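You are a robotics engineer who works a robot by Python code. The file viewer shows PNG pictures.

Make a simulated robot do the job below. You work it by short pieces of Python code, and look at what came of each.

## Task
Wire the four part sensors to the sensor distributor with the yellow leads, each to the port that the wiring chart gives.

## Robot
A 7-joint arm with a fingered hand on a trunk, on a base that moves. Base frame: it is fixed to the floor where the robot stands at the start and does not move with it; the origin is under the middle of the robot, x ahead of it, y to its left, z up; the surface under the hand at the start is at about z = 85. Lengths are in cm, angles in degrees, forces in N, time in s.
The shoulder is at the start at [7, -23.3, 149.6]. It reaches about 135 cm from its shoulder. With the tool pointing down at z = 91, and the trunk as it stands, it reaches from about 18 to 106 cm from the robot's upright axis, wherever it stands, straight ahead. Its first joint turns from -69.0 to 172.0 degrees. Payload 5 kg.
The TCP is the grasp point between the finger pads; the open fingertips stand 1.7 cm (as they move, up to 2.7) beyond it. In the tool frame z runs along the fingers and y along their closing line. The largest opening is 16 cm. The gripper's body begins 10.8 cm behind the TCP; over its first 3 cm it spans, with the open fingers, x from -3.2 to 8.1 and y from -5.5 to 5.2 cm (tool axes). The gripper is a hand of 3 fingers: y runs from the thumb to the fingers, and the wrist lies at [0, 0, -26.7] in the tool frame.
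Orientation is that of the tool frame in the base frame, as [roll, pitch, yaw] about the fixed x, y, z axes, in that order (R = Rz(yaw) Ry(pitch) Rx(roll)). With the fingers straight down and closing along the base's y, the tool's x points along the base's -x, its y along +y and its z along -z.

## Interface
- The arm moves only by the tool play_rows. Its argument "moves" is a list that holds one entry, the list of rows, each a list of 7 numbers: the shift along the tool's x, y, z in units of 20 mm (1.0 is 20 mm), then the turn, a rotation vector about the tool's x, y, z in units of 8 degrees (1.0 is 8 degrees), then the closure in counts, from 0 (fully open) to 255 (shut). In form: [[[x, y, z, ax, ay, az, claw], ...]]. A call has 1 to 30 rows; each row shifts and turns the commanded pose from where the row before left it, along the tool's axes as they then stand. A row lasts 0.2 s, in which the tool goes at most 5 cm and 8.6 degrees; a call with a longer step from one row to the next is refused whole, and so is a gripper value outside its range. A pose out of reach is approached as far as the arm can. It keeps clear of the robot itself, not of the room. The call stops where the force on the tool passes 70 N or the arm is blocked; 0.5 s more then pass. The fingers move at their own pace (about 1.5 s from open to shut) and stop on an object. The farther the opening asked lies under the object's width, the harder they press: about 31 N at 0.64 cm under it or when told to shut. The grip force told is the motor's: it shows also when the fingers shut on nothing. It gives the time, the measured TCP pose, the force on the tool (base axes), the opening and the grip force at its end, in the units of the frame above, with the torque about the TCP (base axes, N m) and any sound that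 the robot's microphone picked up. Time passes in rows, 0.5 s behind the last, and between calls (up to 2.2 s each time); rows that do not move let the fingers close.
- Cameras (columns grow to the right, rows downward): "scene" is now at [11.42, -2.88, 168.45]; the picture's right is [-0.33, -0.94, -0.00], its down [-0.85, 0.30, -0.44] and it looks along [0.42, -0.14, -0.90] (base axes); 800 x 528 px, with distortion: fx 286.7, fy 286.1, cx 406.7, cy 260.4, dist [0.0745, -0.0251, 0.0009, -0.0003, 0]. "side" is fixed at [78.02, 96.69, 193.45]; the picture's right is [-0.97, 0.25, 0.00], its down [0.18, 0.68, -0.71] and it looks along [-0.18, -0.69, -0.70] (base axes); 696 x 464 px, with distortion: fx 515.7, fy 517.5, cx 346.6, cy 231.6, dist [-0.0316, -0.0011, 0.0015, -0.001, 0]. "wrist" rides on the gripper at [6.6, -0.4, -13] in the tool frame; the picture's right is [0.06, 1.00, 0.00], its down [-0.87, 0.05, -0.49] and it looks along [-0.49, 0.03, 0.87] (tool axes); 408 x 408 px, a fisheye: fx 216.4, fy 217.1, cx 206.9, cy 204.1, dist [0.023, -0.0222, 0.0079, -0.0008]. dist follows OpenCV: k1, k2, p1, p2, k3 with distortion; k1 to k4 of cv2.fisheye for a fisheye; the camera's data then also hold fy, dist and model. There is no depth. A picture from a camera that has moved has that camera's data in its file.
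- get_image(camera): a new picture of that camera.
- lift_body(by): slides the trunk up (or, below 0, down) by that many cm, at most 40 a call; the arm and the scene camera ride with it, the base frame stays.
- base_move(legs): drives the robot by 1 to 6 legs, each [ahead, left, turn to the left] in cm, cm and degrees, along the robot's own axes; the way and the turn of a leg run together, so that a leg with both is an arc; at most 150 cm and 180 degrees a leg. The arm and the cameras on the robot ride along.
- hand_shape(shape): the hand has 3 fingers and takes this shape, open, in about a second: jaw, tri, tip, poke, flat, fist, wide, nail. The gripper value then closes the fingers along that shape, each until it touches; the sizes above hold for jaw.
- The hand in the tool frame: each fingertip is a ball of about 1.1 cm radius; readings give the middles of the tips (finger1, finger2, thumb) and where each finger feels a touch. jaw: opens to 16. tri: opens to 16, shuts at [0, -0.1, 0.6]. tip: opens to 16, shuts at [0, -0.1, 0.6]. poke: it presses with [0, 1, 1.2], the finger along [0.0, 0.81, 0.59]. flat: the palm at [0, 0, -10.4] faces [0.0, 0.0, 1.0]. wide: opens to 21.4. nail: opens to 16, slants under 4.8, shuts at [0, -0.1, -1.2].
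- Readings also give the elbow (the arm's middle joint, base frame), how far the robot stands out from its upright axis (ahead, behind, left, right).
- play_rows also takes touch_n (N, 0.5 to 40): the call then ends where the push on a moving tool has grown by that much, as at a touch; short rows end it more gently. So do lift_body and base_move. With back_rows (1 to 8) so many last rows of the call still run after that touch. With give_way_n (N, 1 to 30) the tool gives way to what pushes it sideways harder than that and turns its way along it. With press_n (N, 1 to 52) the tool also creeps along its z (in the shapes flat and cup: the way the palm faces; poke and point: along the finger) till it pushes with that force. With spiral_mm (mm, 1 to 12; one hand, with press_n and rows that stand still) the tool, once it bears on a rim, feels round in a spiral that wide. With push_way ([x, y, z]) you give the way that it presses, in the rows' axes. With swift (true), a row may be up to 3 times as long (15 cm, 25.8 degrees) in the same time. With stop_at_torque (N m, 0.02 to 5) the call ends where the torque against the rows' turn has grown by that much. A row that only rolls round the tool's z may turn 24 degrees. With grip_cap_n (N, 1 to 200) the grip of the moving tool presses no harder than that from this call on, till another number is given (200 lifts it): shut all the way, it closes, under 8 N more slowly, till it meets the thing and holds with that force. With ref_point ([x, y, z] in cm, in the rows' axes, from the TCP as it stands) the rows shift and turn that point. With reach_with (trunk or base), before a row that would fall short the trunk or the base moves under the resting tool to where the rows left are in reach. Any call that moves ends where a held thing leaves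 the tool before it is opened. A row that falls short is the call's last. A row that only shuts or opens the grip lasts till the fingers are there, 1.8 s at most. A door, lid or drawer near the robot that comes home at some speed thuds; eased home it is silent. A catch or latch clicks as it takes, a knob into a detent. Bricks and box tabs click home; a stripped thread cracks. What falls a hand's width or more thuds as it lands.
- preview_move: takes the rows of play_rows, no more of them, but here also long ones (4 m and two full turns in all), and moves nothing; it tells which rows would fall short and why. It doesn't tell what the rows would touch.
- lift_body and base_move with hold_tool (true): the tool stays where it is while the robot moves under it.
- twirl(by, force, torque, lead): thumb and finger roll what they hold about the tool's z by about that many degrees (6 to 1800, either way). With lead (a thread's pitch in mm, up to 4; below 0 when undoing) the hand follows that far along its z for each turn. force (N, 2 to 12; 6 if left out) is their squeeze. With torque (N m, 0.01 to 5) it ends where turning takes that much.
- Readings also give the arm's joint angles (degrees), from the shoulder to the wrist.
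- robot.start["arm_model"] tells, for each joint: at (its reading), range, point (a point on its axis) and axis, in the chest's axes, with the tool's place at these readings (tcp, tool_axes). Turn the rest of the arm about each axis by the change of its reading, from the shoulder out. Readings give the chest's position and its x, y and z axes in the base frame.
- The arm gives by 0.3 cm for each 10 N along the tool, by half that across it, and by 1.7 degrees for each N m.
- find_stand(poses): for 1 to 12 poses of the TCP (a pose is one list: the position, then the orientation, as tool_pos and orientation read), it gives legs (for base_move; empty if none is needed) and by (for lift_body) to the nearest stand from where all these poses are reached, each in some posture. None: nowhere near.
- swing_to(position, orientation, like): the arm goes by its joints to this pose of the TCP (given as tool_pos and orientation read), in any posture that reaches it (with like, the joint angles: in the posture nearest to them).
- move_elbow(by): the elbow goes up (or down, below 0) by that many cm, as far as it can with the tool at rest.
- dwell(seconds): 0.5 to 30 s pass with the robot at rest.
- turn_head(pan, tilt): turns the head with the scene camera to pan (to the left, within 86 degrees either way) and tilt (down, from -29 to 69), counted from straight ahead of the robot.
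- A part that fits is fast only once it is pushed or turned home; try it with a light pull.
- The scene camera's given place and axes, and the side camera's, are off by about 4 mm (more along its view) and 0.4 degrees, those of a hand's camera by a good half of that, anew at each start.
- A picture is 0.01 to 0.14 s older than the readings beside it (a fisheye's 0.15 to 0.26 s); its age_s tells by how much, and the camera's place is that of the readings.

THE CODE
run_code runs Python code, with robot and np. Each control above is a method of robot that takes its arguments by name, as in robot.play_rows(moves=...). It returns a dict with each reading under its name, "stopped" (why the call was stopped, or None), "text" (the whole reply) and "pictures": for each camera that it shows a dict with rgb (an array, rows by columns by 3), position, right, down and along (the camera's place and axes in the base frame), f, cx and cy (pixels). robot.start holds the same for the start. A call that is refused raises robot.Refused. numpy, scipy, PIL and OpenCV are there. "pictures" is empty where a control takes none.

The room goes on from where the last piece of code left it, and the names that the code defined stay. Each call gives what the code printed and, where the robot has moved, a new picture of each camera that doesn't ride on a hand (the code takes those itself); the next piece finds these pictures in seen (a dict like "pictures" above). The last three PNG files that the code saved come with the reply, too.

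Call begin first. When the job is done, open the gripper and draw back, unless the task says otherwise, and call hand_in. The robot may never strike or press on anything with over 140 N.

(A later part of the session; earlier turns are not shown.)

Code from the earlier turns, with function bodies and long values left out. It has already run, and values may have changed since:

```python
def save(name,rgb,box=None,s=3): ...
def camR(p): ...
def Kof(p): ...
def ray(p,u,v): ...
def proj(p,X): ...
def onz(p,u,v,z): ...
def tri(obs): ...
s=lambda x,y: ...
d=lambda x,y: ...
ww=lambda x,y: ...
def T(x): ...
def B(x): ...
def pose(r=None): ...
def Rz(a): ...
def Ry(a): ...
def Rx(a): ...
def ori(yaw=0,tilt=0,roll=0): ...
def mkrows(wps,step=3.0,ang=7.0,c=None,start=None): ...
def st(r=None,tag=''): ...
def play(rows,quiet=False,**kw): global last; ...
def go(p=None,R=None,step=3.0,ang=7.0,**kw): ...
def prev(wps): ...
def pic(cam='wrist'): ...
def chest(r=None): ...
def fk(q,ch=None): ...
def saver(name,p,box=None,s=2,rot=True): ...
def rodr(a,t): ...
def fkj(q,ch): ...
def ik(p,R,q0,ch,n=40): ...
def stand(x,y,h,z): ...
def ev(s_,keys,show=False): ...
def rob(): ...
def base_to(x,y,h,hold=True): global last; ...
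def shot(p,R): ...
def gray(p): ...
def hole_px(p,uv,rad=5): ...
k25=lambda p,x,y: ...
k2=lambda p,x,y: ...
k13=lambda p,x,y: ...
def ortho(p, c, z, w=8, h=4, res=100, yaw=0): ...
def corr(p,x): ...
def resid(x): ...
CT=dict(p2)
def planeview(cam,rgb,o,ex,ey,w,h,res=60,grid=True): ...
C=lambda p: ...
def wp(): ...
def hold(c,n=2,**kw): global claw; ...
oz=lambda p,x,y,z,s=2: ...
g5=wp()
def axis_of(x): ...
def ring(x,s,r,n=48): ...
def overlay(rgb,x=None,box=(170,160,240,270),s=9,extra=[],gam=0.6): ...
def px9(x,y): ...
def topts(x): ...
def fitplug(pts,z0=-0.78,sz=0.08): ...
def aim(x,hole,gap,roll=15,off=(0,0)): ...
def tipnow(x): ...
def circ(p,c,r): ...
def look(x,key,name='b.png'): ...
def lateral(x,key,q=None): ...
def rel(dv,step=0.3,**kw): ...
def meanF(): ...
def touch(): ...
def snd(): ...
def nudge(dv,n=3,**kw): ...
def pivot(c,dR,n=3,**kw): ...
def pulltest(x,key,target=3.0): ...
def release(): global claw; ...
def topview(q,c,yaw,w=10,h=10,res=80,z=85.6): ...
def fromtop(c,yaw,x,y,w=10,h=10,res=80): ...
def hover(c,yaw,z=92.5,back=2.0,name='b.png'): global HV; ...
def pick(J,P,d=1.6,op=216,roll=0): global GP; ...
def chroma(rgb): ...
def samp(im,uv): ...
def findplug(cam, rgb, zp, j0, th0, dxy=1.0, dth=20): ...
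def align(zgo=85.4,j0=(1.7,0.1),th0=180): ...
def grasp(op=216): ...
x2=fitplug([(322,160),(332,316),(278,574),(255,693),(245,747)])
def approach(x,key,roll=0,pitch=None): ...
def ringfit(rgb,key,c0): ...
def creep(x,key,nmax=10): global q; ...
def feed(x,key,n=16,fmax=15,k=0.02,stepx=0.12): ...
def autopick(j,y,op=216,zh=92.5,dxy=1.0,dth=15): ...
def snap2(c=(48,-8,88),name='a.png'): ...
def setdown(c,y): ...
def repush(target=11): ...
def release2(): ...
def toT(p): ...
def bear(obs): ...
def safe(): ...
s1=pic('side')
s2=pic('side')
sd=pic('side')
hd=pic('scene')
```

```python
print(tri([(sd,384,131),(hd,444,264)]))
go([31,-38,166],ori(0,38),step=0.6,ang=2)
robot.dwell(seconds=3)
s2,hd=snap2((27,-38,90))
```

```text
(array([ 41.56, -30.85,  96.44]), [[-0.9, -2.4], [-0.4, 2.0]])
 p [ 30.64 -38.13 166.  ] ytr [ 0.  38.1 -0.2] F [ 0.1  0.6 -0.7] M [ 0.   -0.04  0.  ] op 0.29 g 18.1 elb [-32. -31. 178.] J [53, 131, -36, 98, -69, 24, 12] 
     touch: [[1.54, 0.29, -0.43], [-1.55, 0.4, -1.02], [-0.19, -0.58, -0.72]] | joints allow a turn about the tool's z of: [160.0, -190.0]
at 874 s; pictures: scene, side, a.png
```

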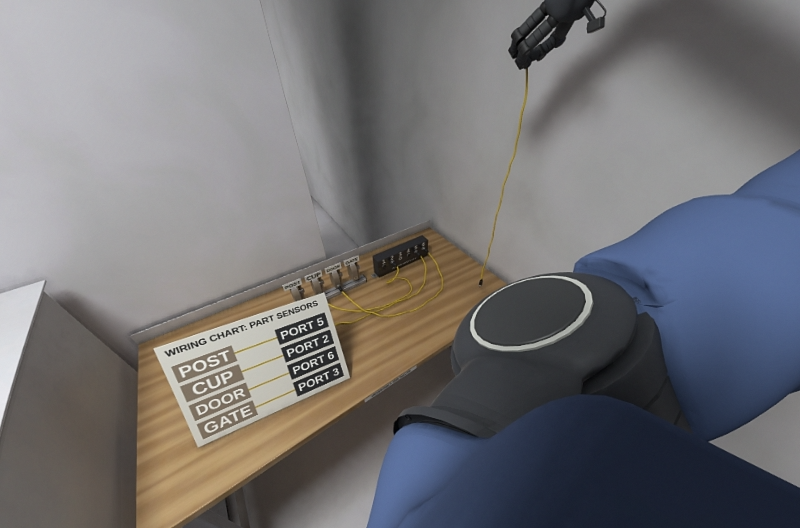

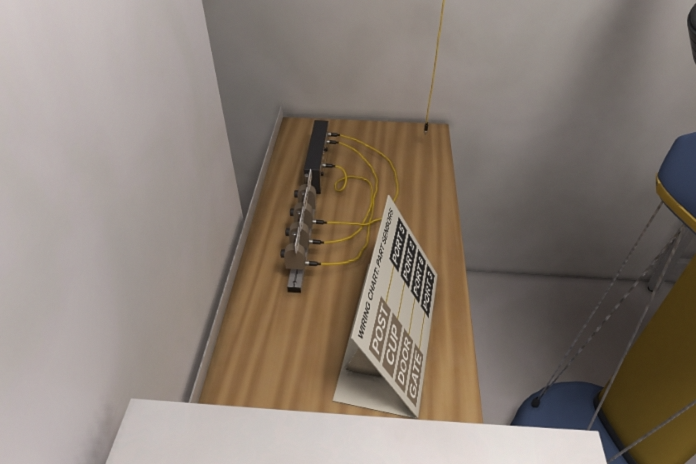

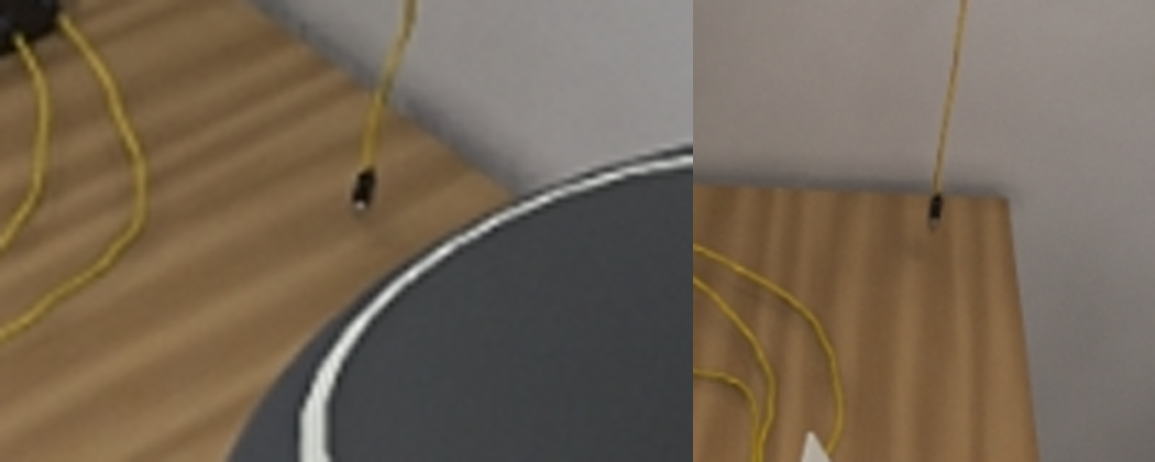

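```python
for p_,R_ in [([31.5,-37,160.5],ori(5,38)),([32,-22,155.5],ori(25,35)),([34,-7,145],ori(40,30)),([41,1,131],ori(40,20))]:
    go(p_,R_,step=0.9,ang=2)
    if not safe(): print('HALT'); break
s2,hd=snap2((28,-25,88))
```

```text
p [ 31.58 -37.   160.51] ytr [ 4.7 38.2  0.2] F [ 0.3  0.4 -0.1] M [ 0.03  0.   -0.01] op 0.29 g 18.1 elb [-32. -33. 175.] J [58, 129, -42, 101, -66, 23, 9] 
     touch: [[1.51, 0.35, -0.43], [-1.63, 0.4, -0.95], [-0.23, -0.62, -0.67]] | joints allow a turn about the tool's z of: [170.0, -190.0]
 p [ 31.83 -21.96 155.53] ytr [25.1 35.  -0.1] F [-0.1 -0.7  0. ] M [-0.04  0.01  0.  ] op 0.29 g 17.7 elb [-29. -34. 173.] J [58, 126, -40, 112, -65, 28, 4] 
     touch: [[1.46, 0.26, -0.44], [-1.66, 0.38, -0.94], [-0.22, -0.55, -0.71]] | joints allow a turn about the tool's z of: [170.0, -190.0]
 p [ 33.99  -7.13 144.91] ytr [39.8 29.9  0.4] F [-0.6 -0.3 -1. ] M [-0.    0.01 -0.03] op 0.29 g 17.7 elb [-19. -35. 170.] J [53, 116, -39, 122, -64, 23, 4] 
     touch: [[1.56, 0.37, -0.42], [-1.68, 0.36, -0.88], [-0.3, -0.6, -0.66]] | joints allow a turn about the tool's z of: [170.0, -180.0]
 p [ 40.99   0.93 130.93] ytr [40.5 19.9 -0.2] F [-0.3  0.4 -0.5] M [ 0.04 -0.02 -0.04] op 0.28 g 18.0 elb [ -1. -34. 161.] J [24, 96, -15, 119, -76, 6, 8] 
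     touch: [[1.46, 0.31, -0.41], [-1.64, 0.5, -1.01], [-0.35, -0.61, -0.72]] | joints allow a turn about the tool's z of: [160.0, -180.0]
at 893 s; pictures: scene, side, a.png
```

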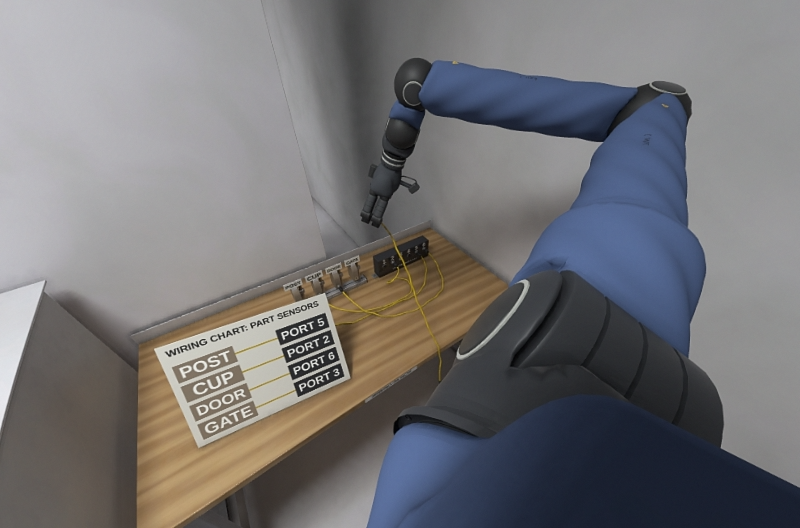

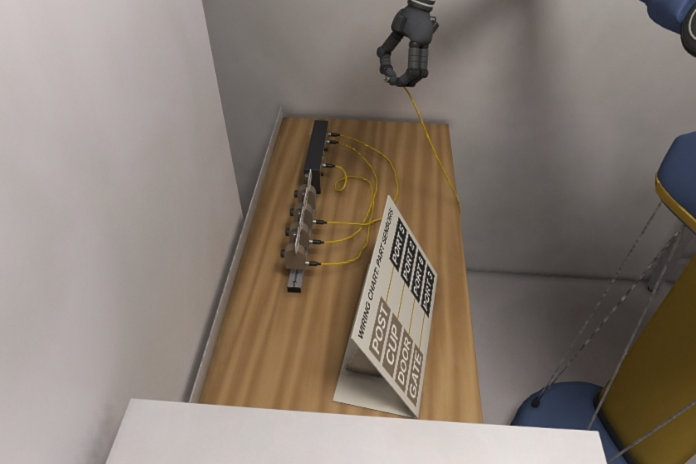

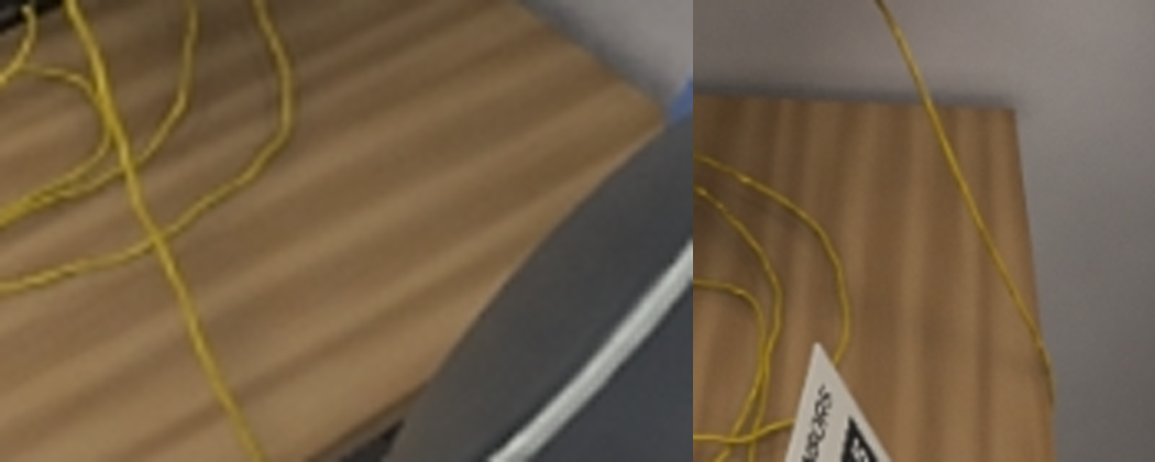

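```python
for p_,R_ in [([32,-7,145],ori(25,30)),([31,-14,158],ori(10,38)),([33,-18,169],ori(0,42))]:
    go(p_,R_,step=0.7,ang=2,touch_n=3)
    if not safe(): print('HALT'); break
robot.dwell(seconds=2)
s2,hd=snap2((25,-15,90))
```

```text
p [ 32.02  -6.78 144.92] ytr [25.  29.7 -0.4] F [-0.2 -0.1  0.4] M [ 0.01 -0.02 -0.01] op 0.28 g 17.9 elb [-23. -34. 176.] J [47, 123, -37, 129, -57, 16, 23] 
     touch: [[1.55, 0.31, -0.41], [-1.58, 0.41, -0.89], [-0.34, -0.69, -0.67]] | joints allow a turn about the tool's z of: [150.0, -200.0]
 p [ 30.98 -14.08 158.09] ytr [ 9.9 37.7  0.2] F [-0.2  0.2 -1.1] M [ 0.02 -0.    0.  ] op 0.25 g 18.1 elb [-31. -31. 178.] J [52, 131, -32, 124, -59, 19, 32] 
     touch: [[1.47, 0.27, -0.37], [-1.61, 0.45, -0.94], [-0.37, -0.73, -0.77]] | joints allow a turn about the tool's z of: [140.0, -200.0]
 p [ 32.95 -17.98 168.86] ytr [ 0.2 42.2  0.3] F [ 0.3  0.9 -0.3] M [0.01 0.03 0.  ] op 0.25 g 18.2 elb [-31. -29. 183.] J [46, 134, -23, 117, -62, 20, 37] 
     touch: [[1.52, 0.3, -0.48], [-1.59, 0.36, -0.84], [-0.27, -0.6, -0.67]] | joints allow a turn about the tool's z of: [140.0, -210.0]
at 918 s; pictures: scene, side, a.png
```

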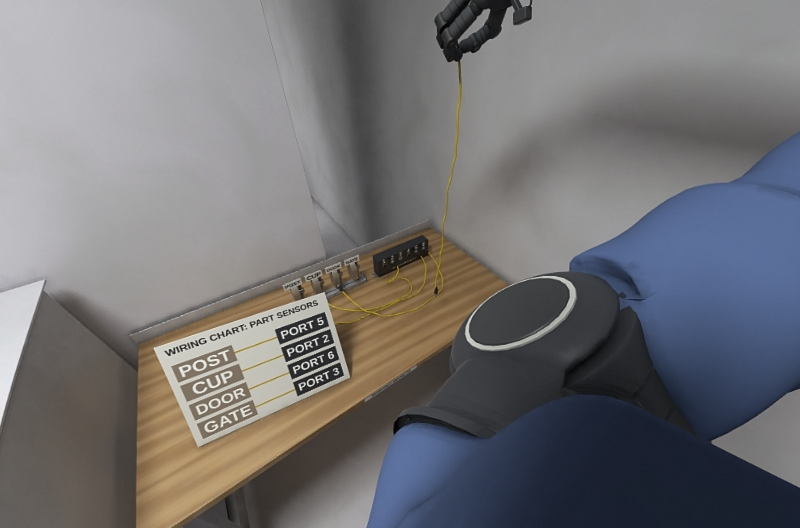

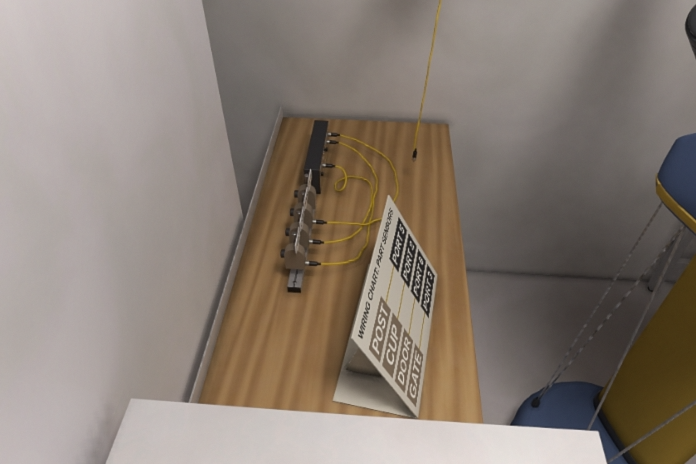

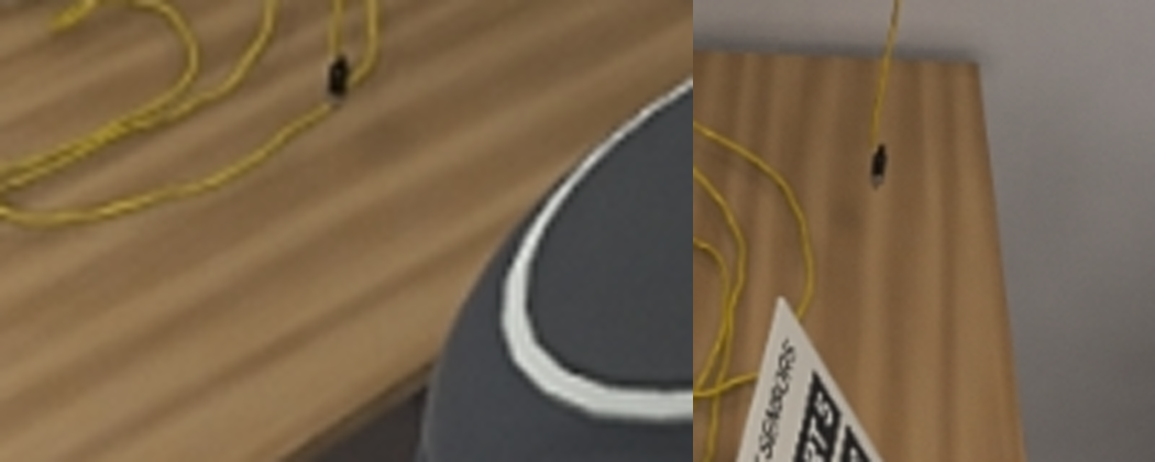

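```python
go([43,-42,167],ori(0,40),step=0.6,ang=2); robot.dwell(seconds=3)
fr=[pic('side')]
for p_,R_ in [([43,-42,160],ori(0,40)),([43,-36,157],ori(5,40)),([43,-27,153],ori(12,38))]:
    go(p_,R_,step=0.5,ang=2,quiet=True); robot.dwell(seconds=1); fr.append(pic('side'))
st()
save('a.png',np.hstack([f_['rgb'][70:230,340:470] for f_ in fr]),s=3)
```

```text
p [ 42.84 -42.32 167.21] ytr [-0.4 40.4 -0. ] F [ 0.2  0.4 -0.2] M [-0.01 -0.03  0.01] op 0.25 g 17.7 elb [-22. -30. 183.] J [36, 128, -32, 84, -58, 28, 12] 
     touch: [[1.51, 0.28, -0.31], [-1.6, 0.37, -0.87], [-0.29, -0.73, -0.64]] | joints allow a turn about the tool's z of: [170.0, -210.0]
 p [ 42.93 -27.05 152.95] ytr [12.1 38.3  0.1] F [-0.3 -0.5  0. ] M [ 0.01 -0.03  0.  ] op 0.25 g 17.6 elb [-22. -33. 176.] J [45, 123, -40, 104, -53, 20, 14] 
     touch: [[1.51, 0.32, -0.24], [-1.62, 0.39, -0.84], [-0.21, -0.68, -0.71]] | joints allow a turn about the tool's z of: [160.0, -210.0]
at 947 s; pictures: scene, side, a.png
```

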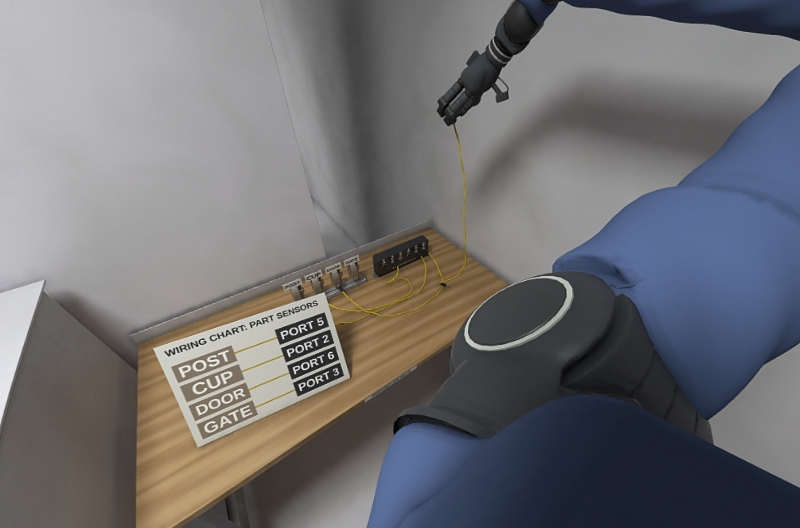

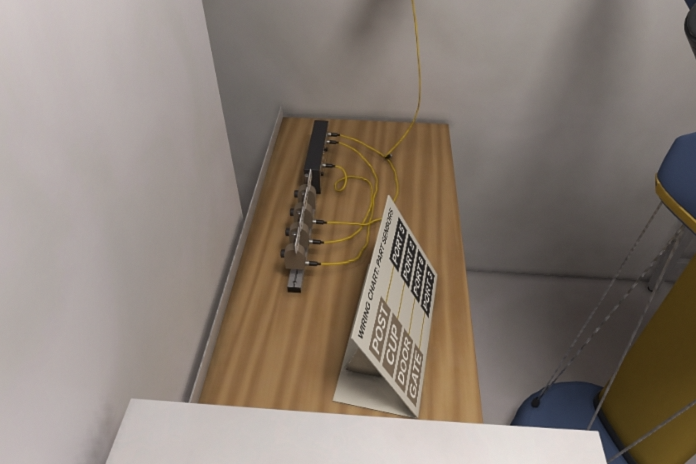

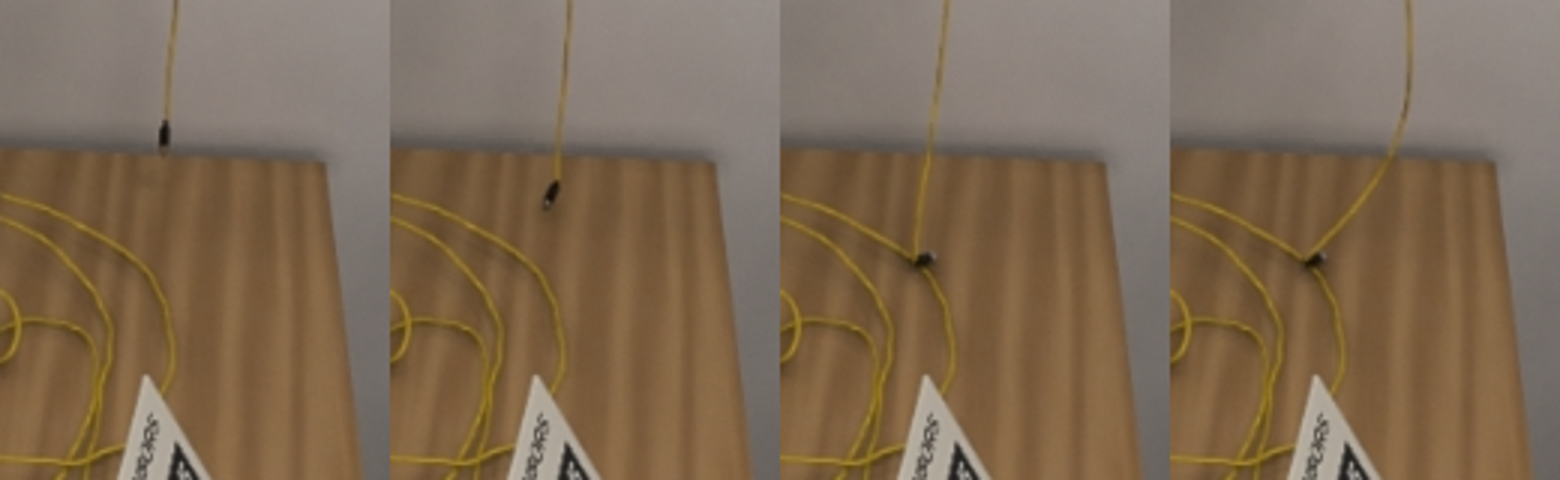

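```python
go([43,-29,168],ori(5,40),step=0.6,ang=2,touch_n=3)
robot.dwell(seconds=2); f0=pic('side')
prev([([33,4,168],ori(0,40)),([33,4,160.5],ori(0,40)),([33,-14,157],ori(-15,38)),([35,-28,145],ori(-40,30)),([38,-40,125],ori(-65,15)),([41,-44,100],ori(-75,0))])
save('a.png',f0['rgb'][70:260,310:470],s=3)
```

```text
p [ 43.14 -28.95 168.03] ytr [ 5.3 40.1 -0.3] F [ 0.1 -0.1 -1.2] M [ 0.03  0.01 -0.01] op 0.25 g 18.0 elb [-22. -30. 183.] J [36, 128, -25, 96, -59, 25, 19] 
     touch: [[1.47, 0.3, -0.27], [-1.64, 0.34, -0.89], [-0.24, -0.67, -0.61]] | joints allow a turn about the tool's z of: [160.0, -200.0]
every row is in reach
fingertips at the last pose, as now bent (base frame): [[25.8, -53.3, 101.3], [25.7, -56.3, 101.2], [23.2, -54.6, 101.4]]
at 956 s; pictures: scene, side, a.png
```

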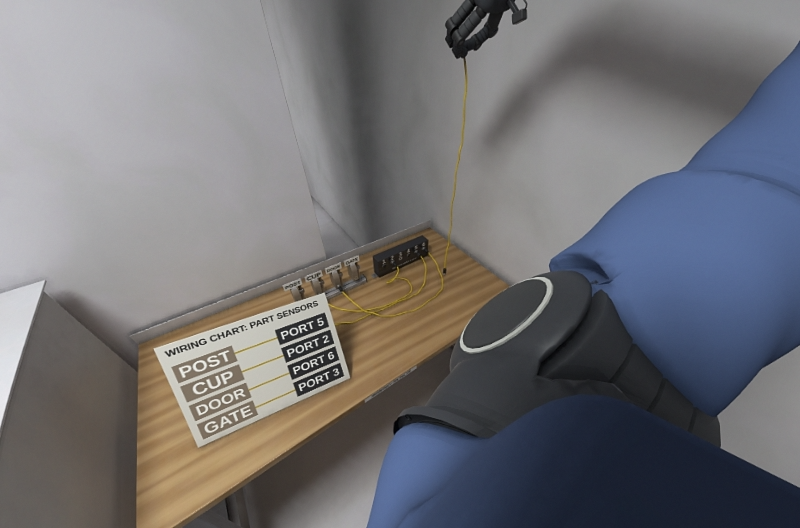

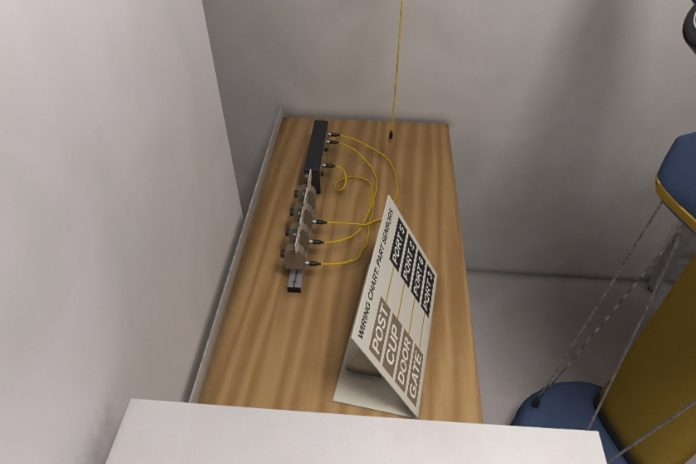

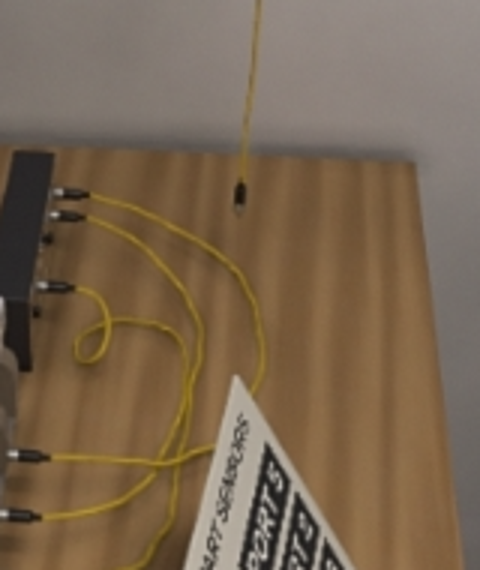

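```python
go([32,11,168],ori(0,40),step=0.6,ang=2); robot.dwell(seconds=3)
fr=[(pic('side'),pic('scene'))]
for p_,R_ in [([32,10,162],ori(0,40)),([32,0,160],ori(-5,40)),([32,-14,156.5],ori(-15,38))]:
    go(p_,R_,step=0.5,ang=2,quiet=True); robot.dwell(seconds=1); fr.append((pic('side'),pic('scene')))
st()
def strip(fr,c=(28,2,88),n=60):
    o=[]
    for k in (0,1):
        row=[]
        for f_ in fr:
            u,v=proj(f_[k],c).astype(int); row.append(f_[k]['rgb'][v-n:v+n,u-n:u+n])
        o.append(np.hstack(row))
    save('a.png',np.vstack(o),s=2.8)
strip(fr)
```

```text
p [ 32.07  11.08 168.05] ytr [ 0.  39.9  0.2] F [ 0.1 -0.3 -0.8] M [0.02 0.02 0.03] op 0.25 g 17.4 elb [-18. -22. 193.] J [20, 134, 16, 132, -67, 18, 74] 
     touch: [[1.46, 0.32, -0.31], [-1.64, 0.42, -0.91], [-0.37, -0.7, -0.62]] | joints allow a turn about the tool's z of: [100.0, -240.0]
 p [ 32.03 -13.91 156.32] ytr [-15.1  38.3   0.4] F [-0.1 -0.7 -0.9] M [-0.01 -0.04  0.02] op 0.15 g 18.2 elb [-25. -32. 180.] J [44, 127, -23, 130, -71, 4, 61] 
     touch: [[1.42, 0.33, -0.34], [-1.61, 0.44, -0.82], [-0.28, -0.68, -0.62]] | joints allow a turn about the tool's z of: [110.0, -230.0]
at 995 s; pictures: scene, side, a.png
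```

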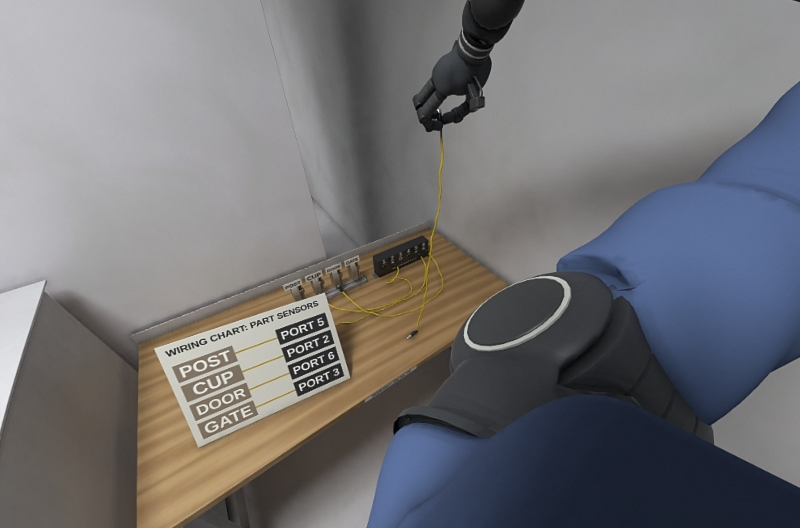

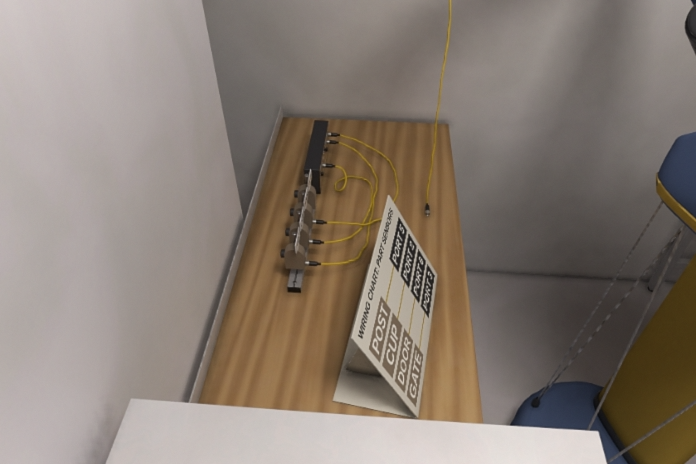

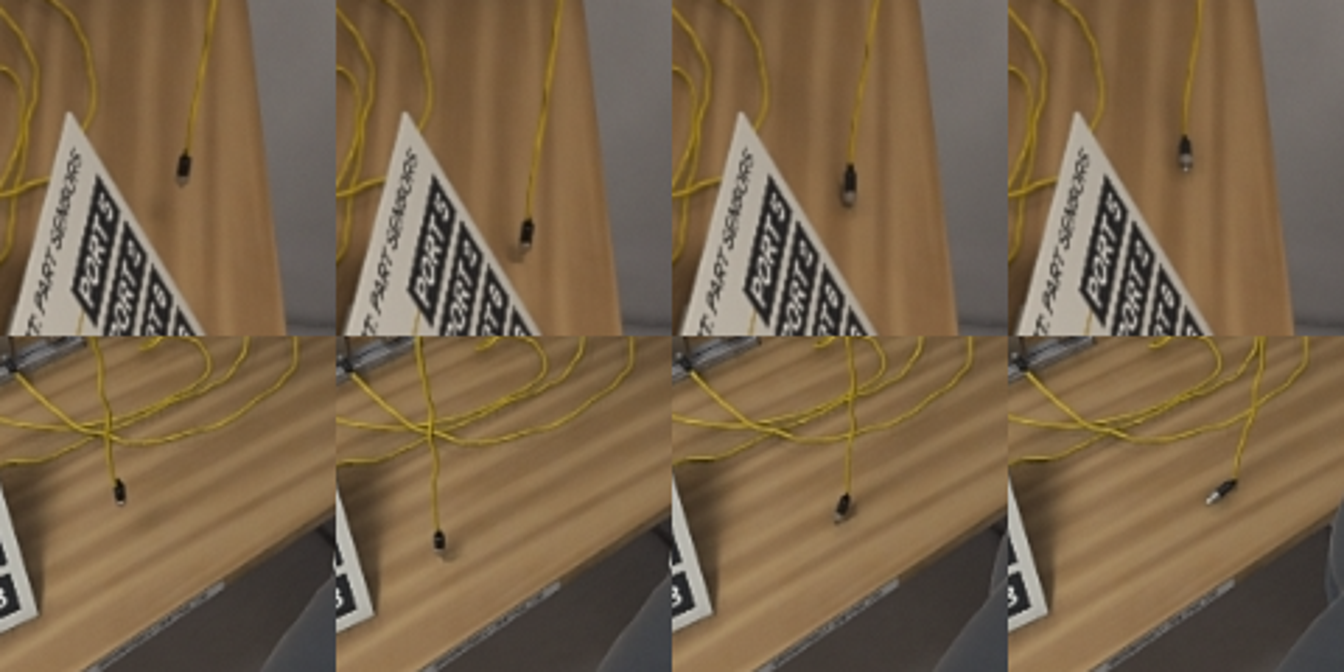

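```python
fr=[]
for p_,R_ in [([32,-17,149],ori(-25,35)),([33,-24,139],ori(-40,30)),([35,-34,127],ori(-55,22))]:
    go(p_,R_,step=0.7,ang=2,quiet=True); robot.dwell(seconds=0.5); fr.append((pic('side'),pic('scene')))
    if not safe(): print('HALT'); break
st(); strip(fr,(28,-8,90),70)
```

```text
p [ 34.76 -33.95 127.04] ytr [-55.3  22.1   0.2] F [0.6 0.3 0.3] M [ 0.02 -0.03  0.  ] op 0.15 g 17.5 elb [-12. -33. 174.] J [31, 116, -47, 110, -66, -6, 82] 
     touch: [[1.41, 0.3, -0.32], [-1.64, 0.36, -0.82], [-0.12, -0.7, -0.53]] | joints allow a turn about the tool's z of: [90.0, -270.0]
at 1009 s; pictures: scene, side, a.png
```

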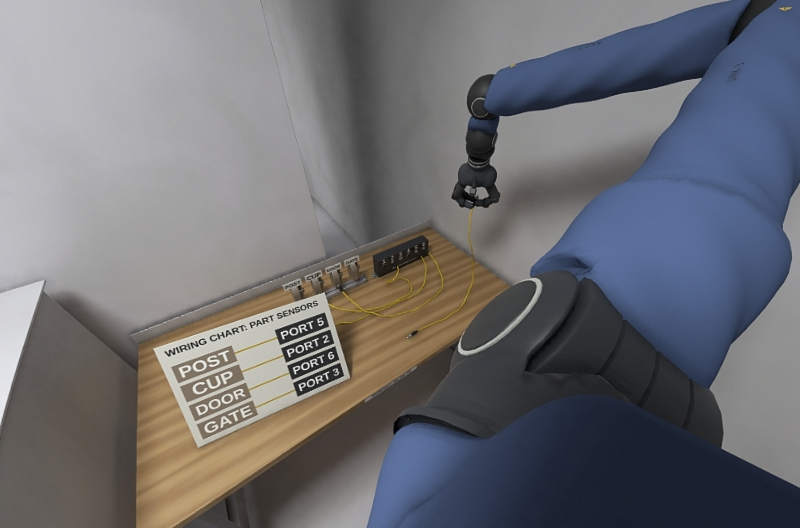

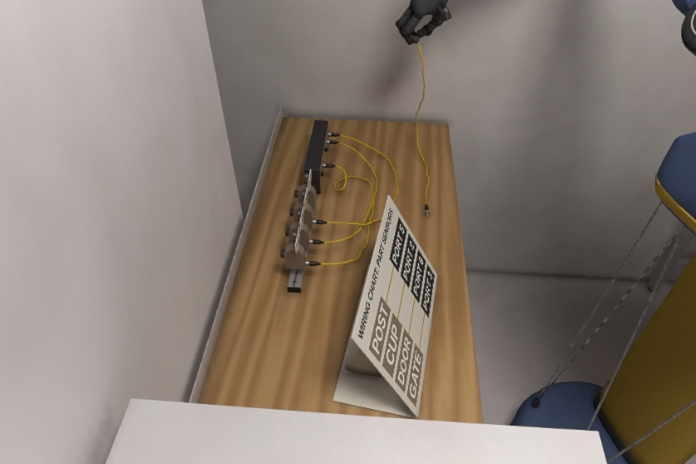

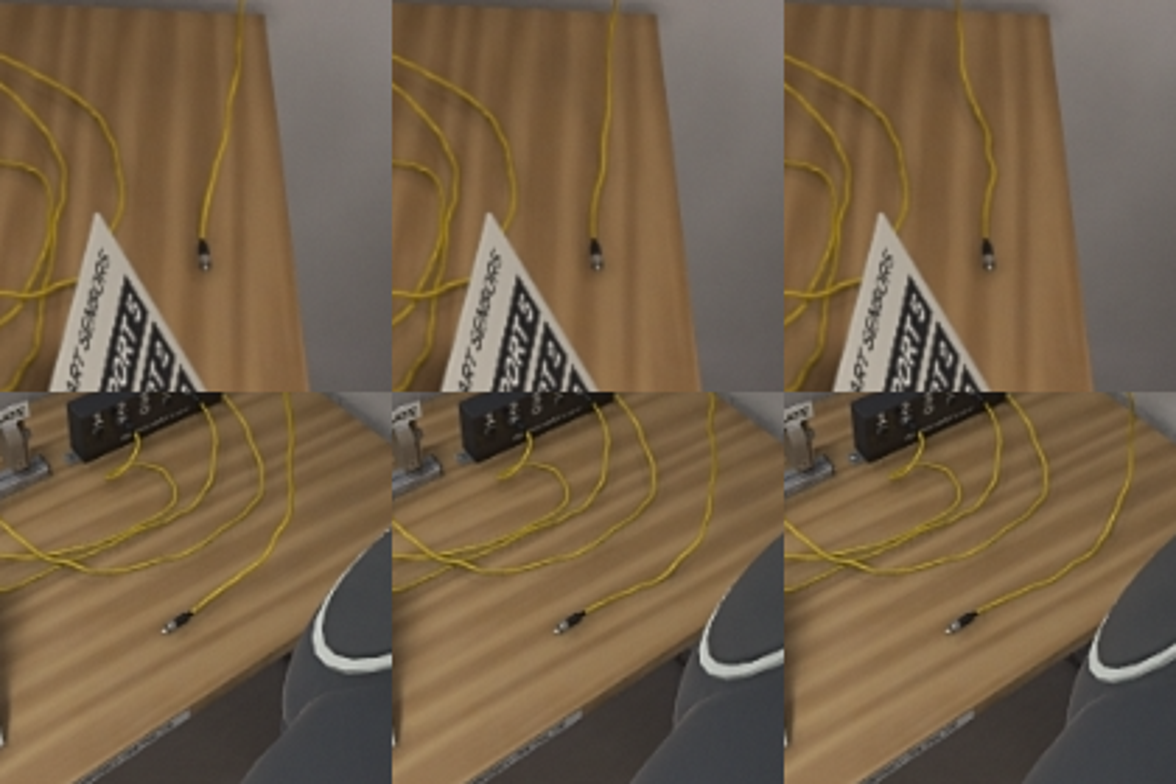

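```python
fr=[]
for p_,R_ in [([42,-41,113],ori(-50,10)),([47,-44,100],ori(-45,0)),([47,-45,91],ori(-50,0))]:
    go(p_,R_,step=0.7,ang=2,quiet=True); robot.dwell(seconds=0.5); fr.append((pic('side'),pic('scene')))
    if not safe(): print('HALT'); break
st(); strip(fr,(32,-22,88),70); q=wp(); saver('c.png',q,s=1.5)
```

```text
p [ 46.83 -44.72  90.86] ytr [-50.1  -0.3   0.1] F [ 0.2 -1.5  0. ] M [ 0.02 -0.02  0.01] op 0.14 g 18.3 elb [ 10. -26. 139.] J [35, 71, -40, 35, -75, -6, 26] 
     touch: [[1.38, 0.32, -0.35], [-1.64, 0.36, -0.81], [-0.26, -0.62, -0.48]] | joints allow a turn about the tool's z of: [160.0, -210.0]
at 1024 s; pictures: scene, side, a.png, c.png
```

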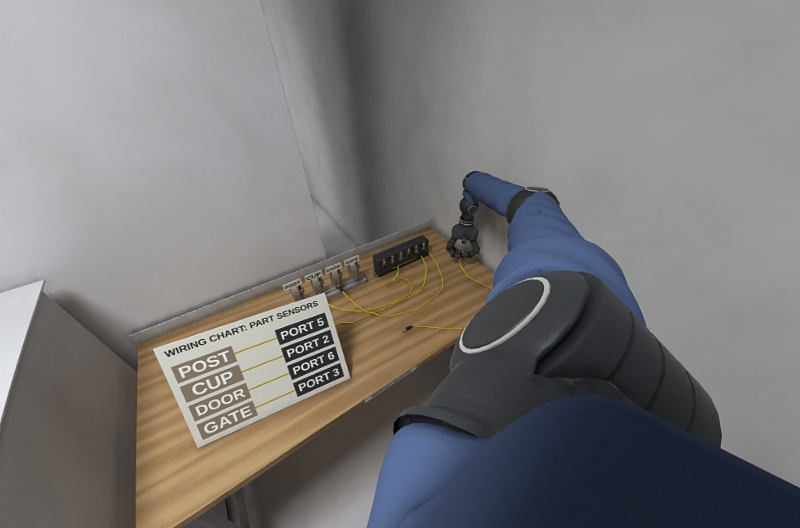

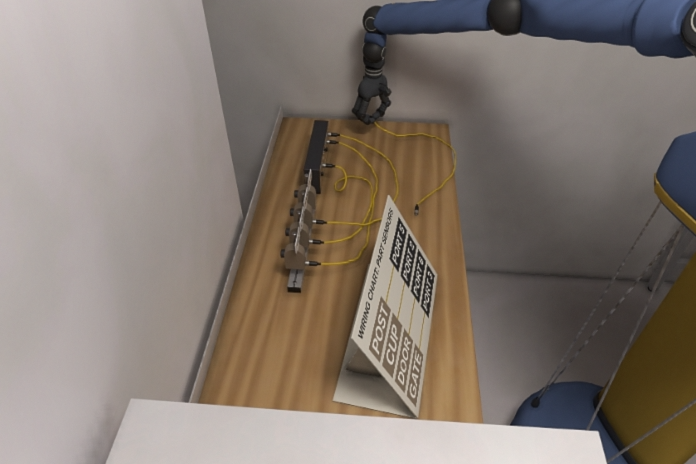

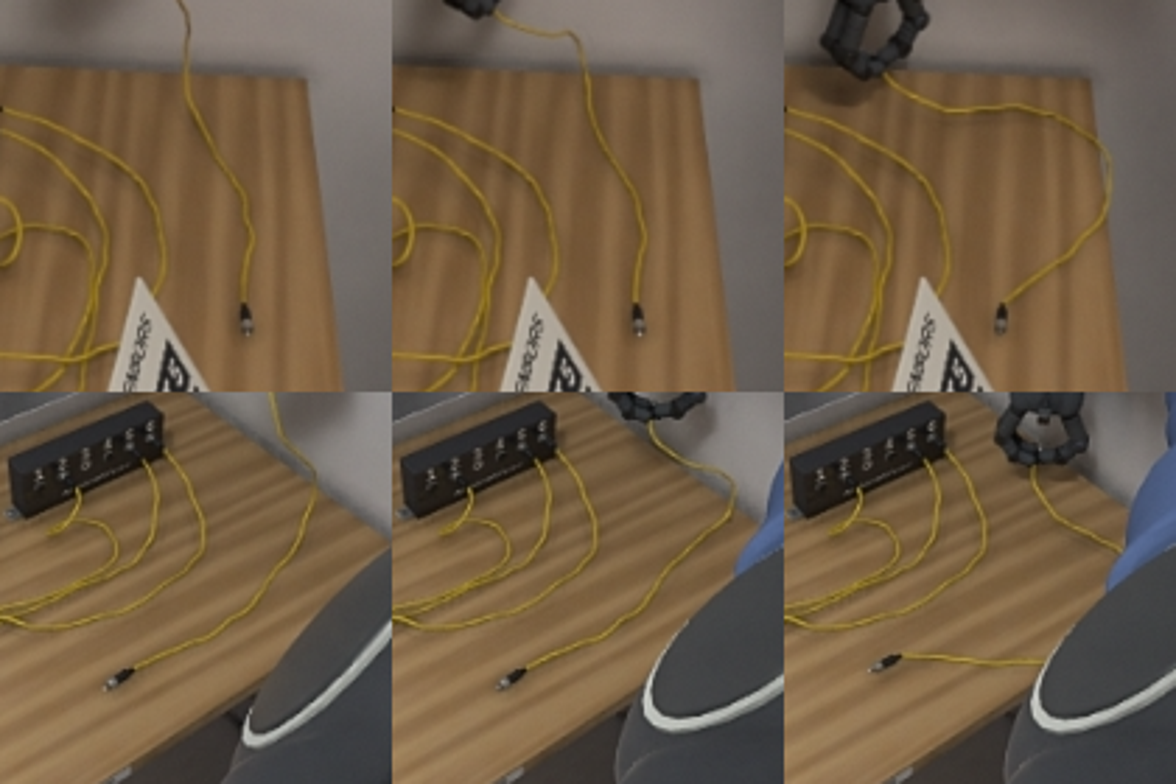

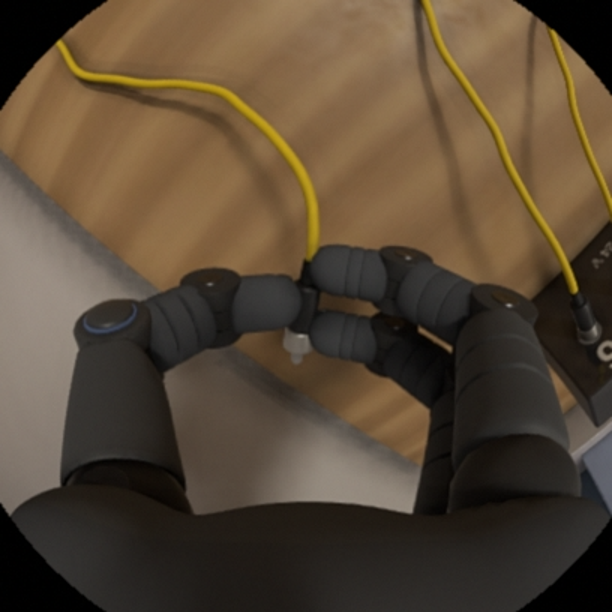

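```python
base_to(-24,31,38)
last=robot.lift_body(by=-11,hold_tool=True); st()
go([52,-45,89],ori(-52,0),step=0.7,quiet=True)
go([52,-45,85.0],ori(-52,0),step=0.3,touch_n=2.5,quiet=True)
hold(255,5,press_n=2,grip_cap_n=5,quiet=True)
hold(228,4,quiet=True)
hold(228,10,press_n=3)
robot.dwell(seconds=0.5); q=wp(); print(findplug(CT,q['rgb'],pose()[0][2]-85.6,(1.8,0.1),180,0.5,15))
save('b.png',np.hstack([overlay(q['rgb']),overlay(g5['rgb'])]),s=0.7)
```

```text
base p [ 47.02 -44.57  91.07] ytr [-50.1   0.1  -0. ] F [ 0.8  0.5 -0.2] M [-0.   -0.02  0.04] op 0.09 g 18.3 elb [ 31. -26. 165.] J [-4, 105, -84, 82, -1, 22, 89] 
     touch: [[1.28, 0.29, -0.28], [-1.47, 0.35, -0.59], [-0.3, -0.67, -0.48]]
   stand [-23.95  31.13  37.8  154.3 ]
 p [ 46.93 -44.69  91.1 ] ytr [-50.3   0.1  -0. ] F [-0.3  0.1 -0.4] M [-0.01  0.01 -0.02] op 0.09 g 18.0 elb [ 30. -24. 164.] J [-4, 115, -86, 89, 0, 25, 90] 
     touch: [[1.31, 0.43, -0.27], [-1.51, 0.45, -0.65], [-0.29, -0.72, -0.53]]
 p [ 52.2  -45.    84.82] ytr [-52.2  -0.    0.1] F [ 1.6 -0.9  3. ] M [ 0.06 -0.05 -0.01] op 1.64 g 0.1 elb [ 31. -25. 156.] J [-5, 107, -80, 79, -6, 28, 91] 
     mean force: [-0.13, 0.32, 2.14] | touch: [[1.47, 1.69, -0.07], [-1.53, 1.7, -0.17], -] | joints allow a turn about the tool's z of: [90.0, -290.0]
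(array([  1.06,  -0.61, 159.81]), np.float64(-0.3563650846481323), np.float64(-0.01999999999999935))
at 1045 s; pictures: scene, side, b.png
```

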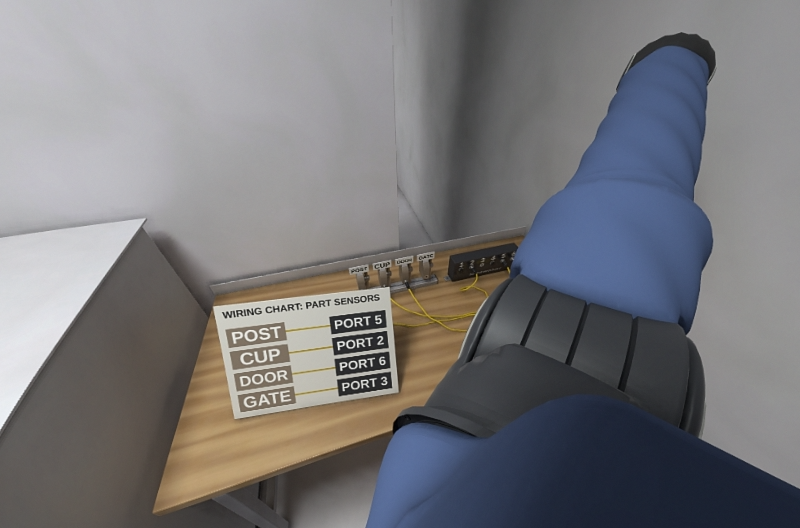

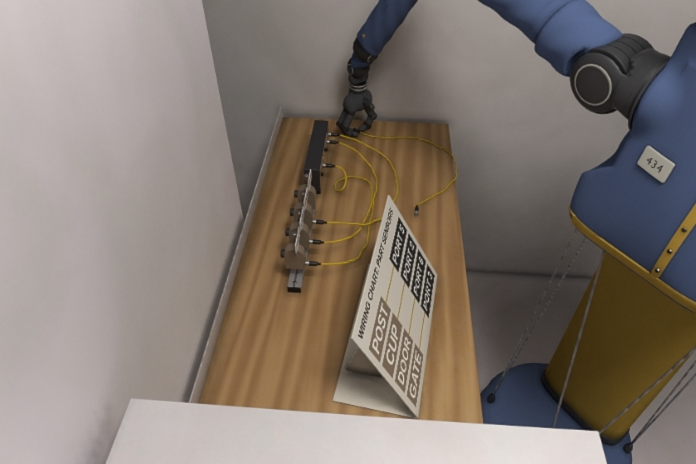

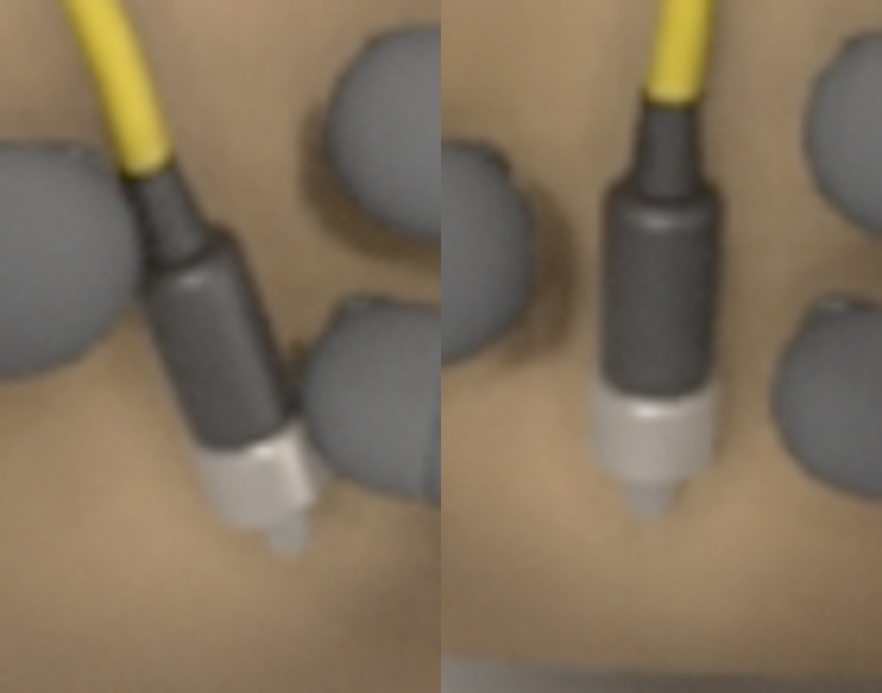

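```python
def align2(zgo,j0,th0,ymax=-28):
    robot.dwell(seconds=0.5); q=wp(); p,R=pose()
    v,sc,s0=findplug(CT,q['rgb'],p[2]-85.6,j0,th0); print('  seen',v,round(sc,2),round(s0,2))
    Rn=R@Rz(v[2]-181); y=min(ymax,np.degrees(np.arctan2(-Rn[1,0],-Rn[0,0])))
    mid=np.r_[v[:2],0]+1.8*(Rz(v[2])@[1,0,0])
    pn=p+R@mid-ori(y,0)@np.array([0,0.07,0]); pn[2]=zgo
    go(pn,ori(y,0),step=0.4,ang=3,touch_n=4)
    return v,sc
rel([0,0,0.45],quiet=True); hold(222,2,quiet=True)
v,sc=align2(85.3,(1.06,-0.6),160)
for i in range(3):
    v,sc=align2(85.3,(1.7,0),178)
    if abs(v[0]-1.8)<0.13: break
q=wp(); save('b.png',np.hstack([overlay(q['rgb']),overlay(g5['rgb'])]),s=0.6)
```

```text
seen [  0.89  -0.77 156.02] -0.39 -0.02
 p [ 52.52 -45.68  85.41] ytr [-28.   -0.2  -0.1] F [0.3 0.2 0.4] M [ 0.02 -0.03 -0.01] op 2.05 g 0.0 elb [ 32. -24. 156.] J [-10, 107, -77, 78, -2, 29, 68] 
     joints allow a turn about the tool's z of: [120.0, -270.0]
  seen [  1.86  -0.2  175.13] -0.45 0.0
 p [ 52.38 -45.81  85.39] ytr [-28.1   0.1  -0. ] F [-0.3  0.7 -0.5] M [ 0.03 -0.04  0.02] op 2.05 g 0.0 elb [ 32. -25. 156.] J [-10, 107, -78, 78, -2, 28, 69] 
     joints allow a turn about the tool's z of: [120.0, -270.0]
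at 1050 s; pictures: scene, side, b.png
```

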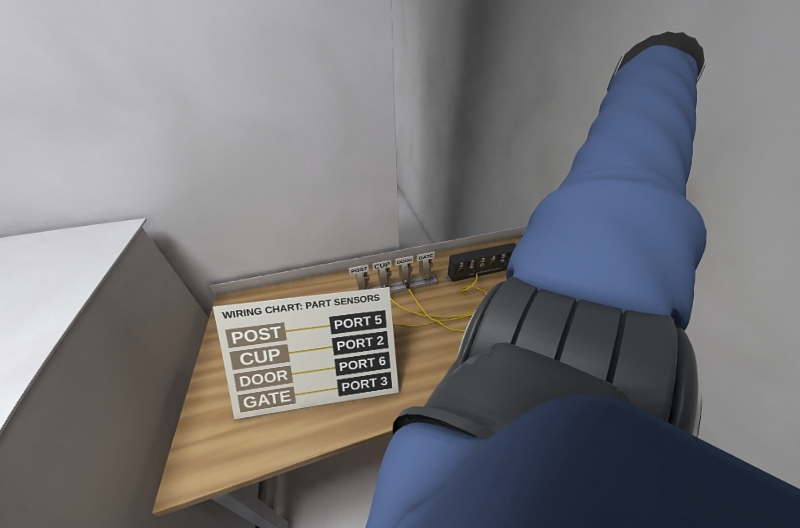

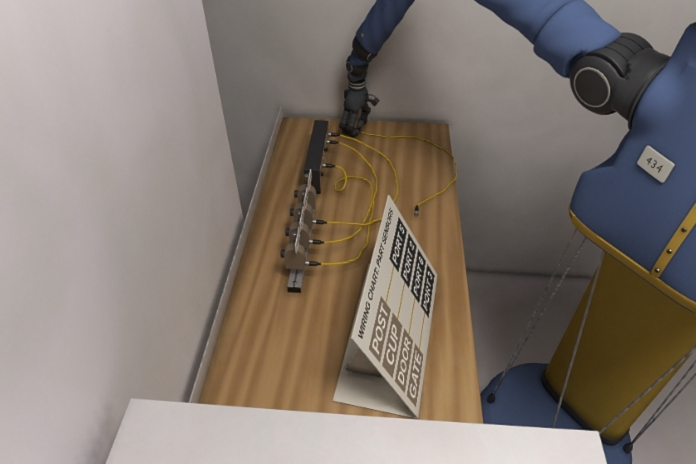

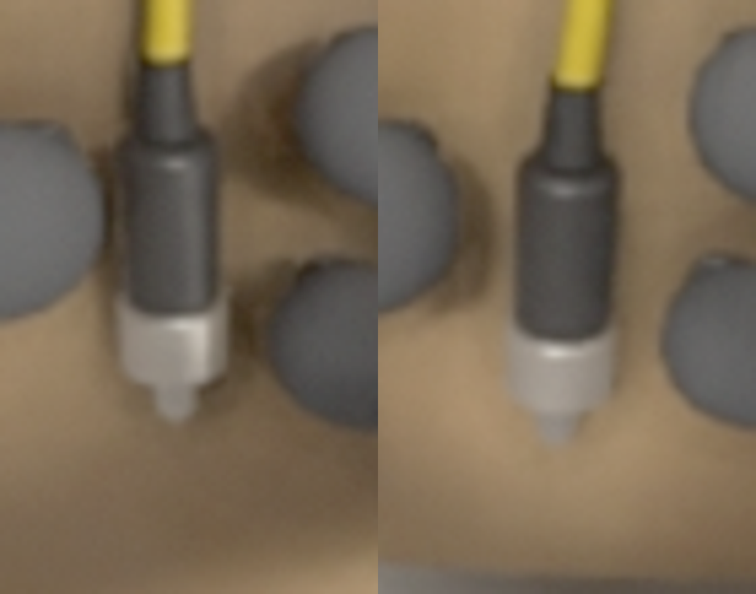

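```python
v,sc,s0=findplug(CT,q['rgb'],pose()[0][2]-85.6,(1.8,-0.1),176); print(v)
p,R=pose(); rel(R@np.array([v[0]-1.76,0,0]),quiet=True)
grasp(222)
q=wp(); save('b.png',np.hstack([overlay(q['rgb']),overlay(q['rgb'],x2)]),s=0.7)
```

```text
[  1.86  -0.2  174.89]
 p [ 52.36 -45.8   84.89] ytr [-28.1   0.1  -0. ] F [-0.4  1.2  4.5] M [ 0.06 -0.03  0.03] op 2.1 g 0.0 elb [ 32. -25. 156.] J [-10, 107, -77, 77, -2, 28, 69] 
     mean force: [-0.79, 0.98, 4.42] | touch: [[1.59, 1.71, -0.14], [-1.42, 1.78, -0.12], -] | joints allow a turn about the tool's z of: [120.0, -270.0]
 p [ 52.27 -45.81  84.82] ytr [-28.1   0.2  -0. ] F [ 0.2 -0.6  2.3] M [ 0.   -0.03  0.03] op 0.75 g 4.9 elb [ 32. -25. 156.] J [-10, 107, -77, 78, -2, 28, 69] 
     mean force: [-0.04, -0.08, 3.63] | touch: [[1.56, 0.55, -0.72], [-1.59, 0.85, -0.59], [-0.05, -0.96, -0.93]] | joints allow a turn about the tool's z of: [120.0, -270.0]
 p [ 52.39 -45.9   87.65] ytr [-28.1   0.2  -0. ] F [-0.4 -1.  -0.7] M [-0.02  0.    0.01] op 0.66 g 5.0 elb [ 32. -24. 158.] J [-9, 109, -79, 79, -2, 29, 69] 
     touch: [[1.41, 0.23, -0.92], [-1.55, 0.58, -0.93], [0.01, -0.75, -0.99]] | joints allow a turn about the tool's z of: [120.0, -270.0]
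 p [ 52.24 -45.88  87.53] ytr [-28.1   0.1  -0. ] F [ 0.4 -0.8 -0.2] M [-0.01 -0.    0.  ] op 0.41 g 17.9 elb [ 32. -24. 158.] J [-9, 109, -79, 79, -2, 29, 69] 
     mean force: [-0.01, -0.13, -0.04] | touch: [[1.53, 0.34, -0.76], [-1.67, 0.44, -0.99], [-0.08, -0.58, -0.98]] | joints allow a turn about the tool's z of: [120.0, -270.0]
at 1059 s; pictures: scene, side, b.png
```

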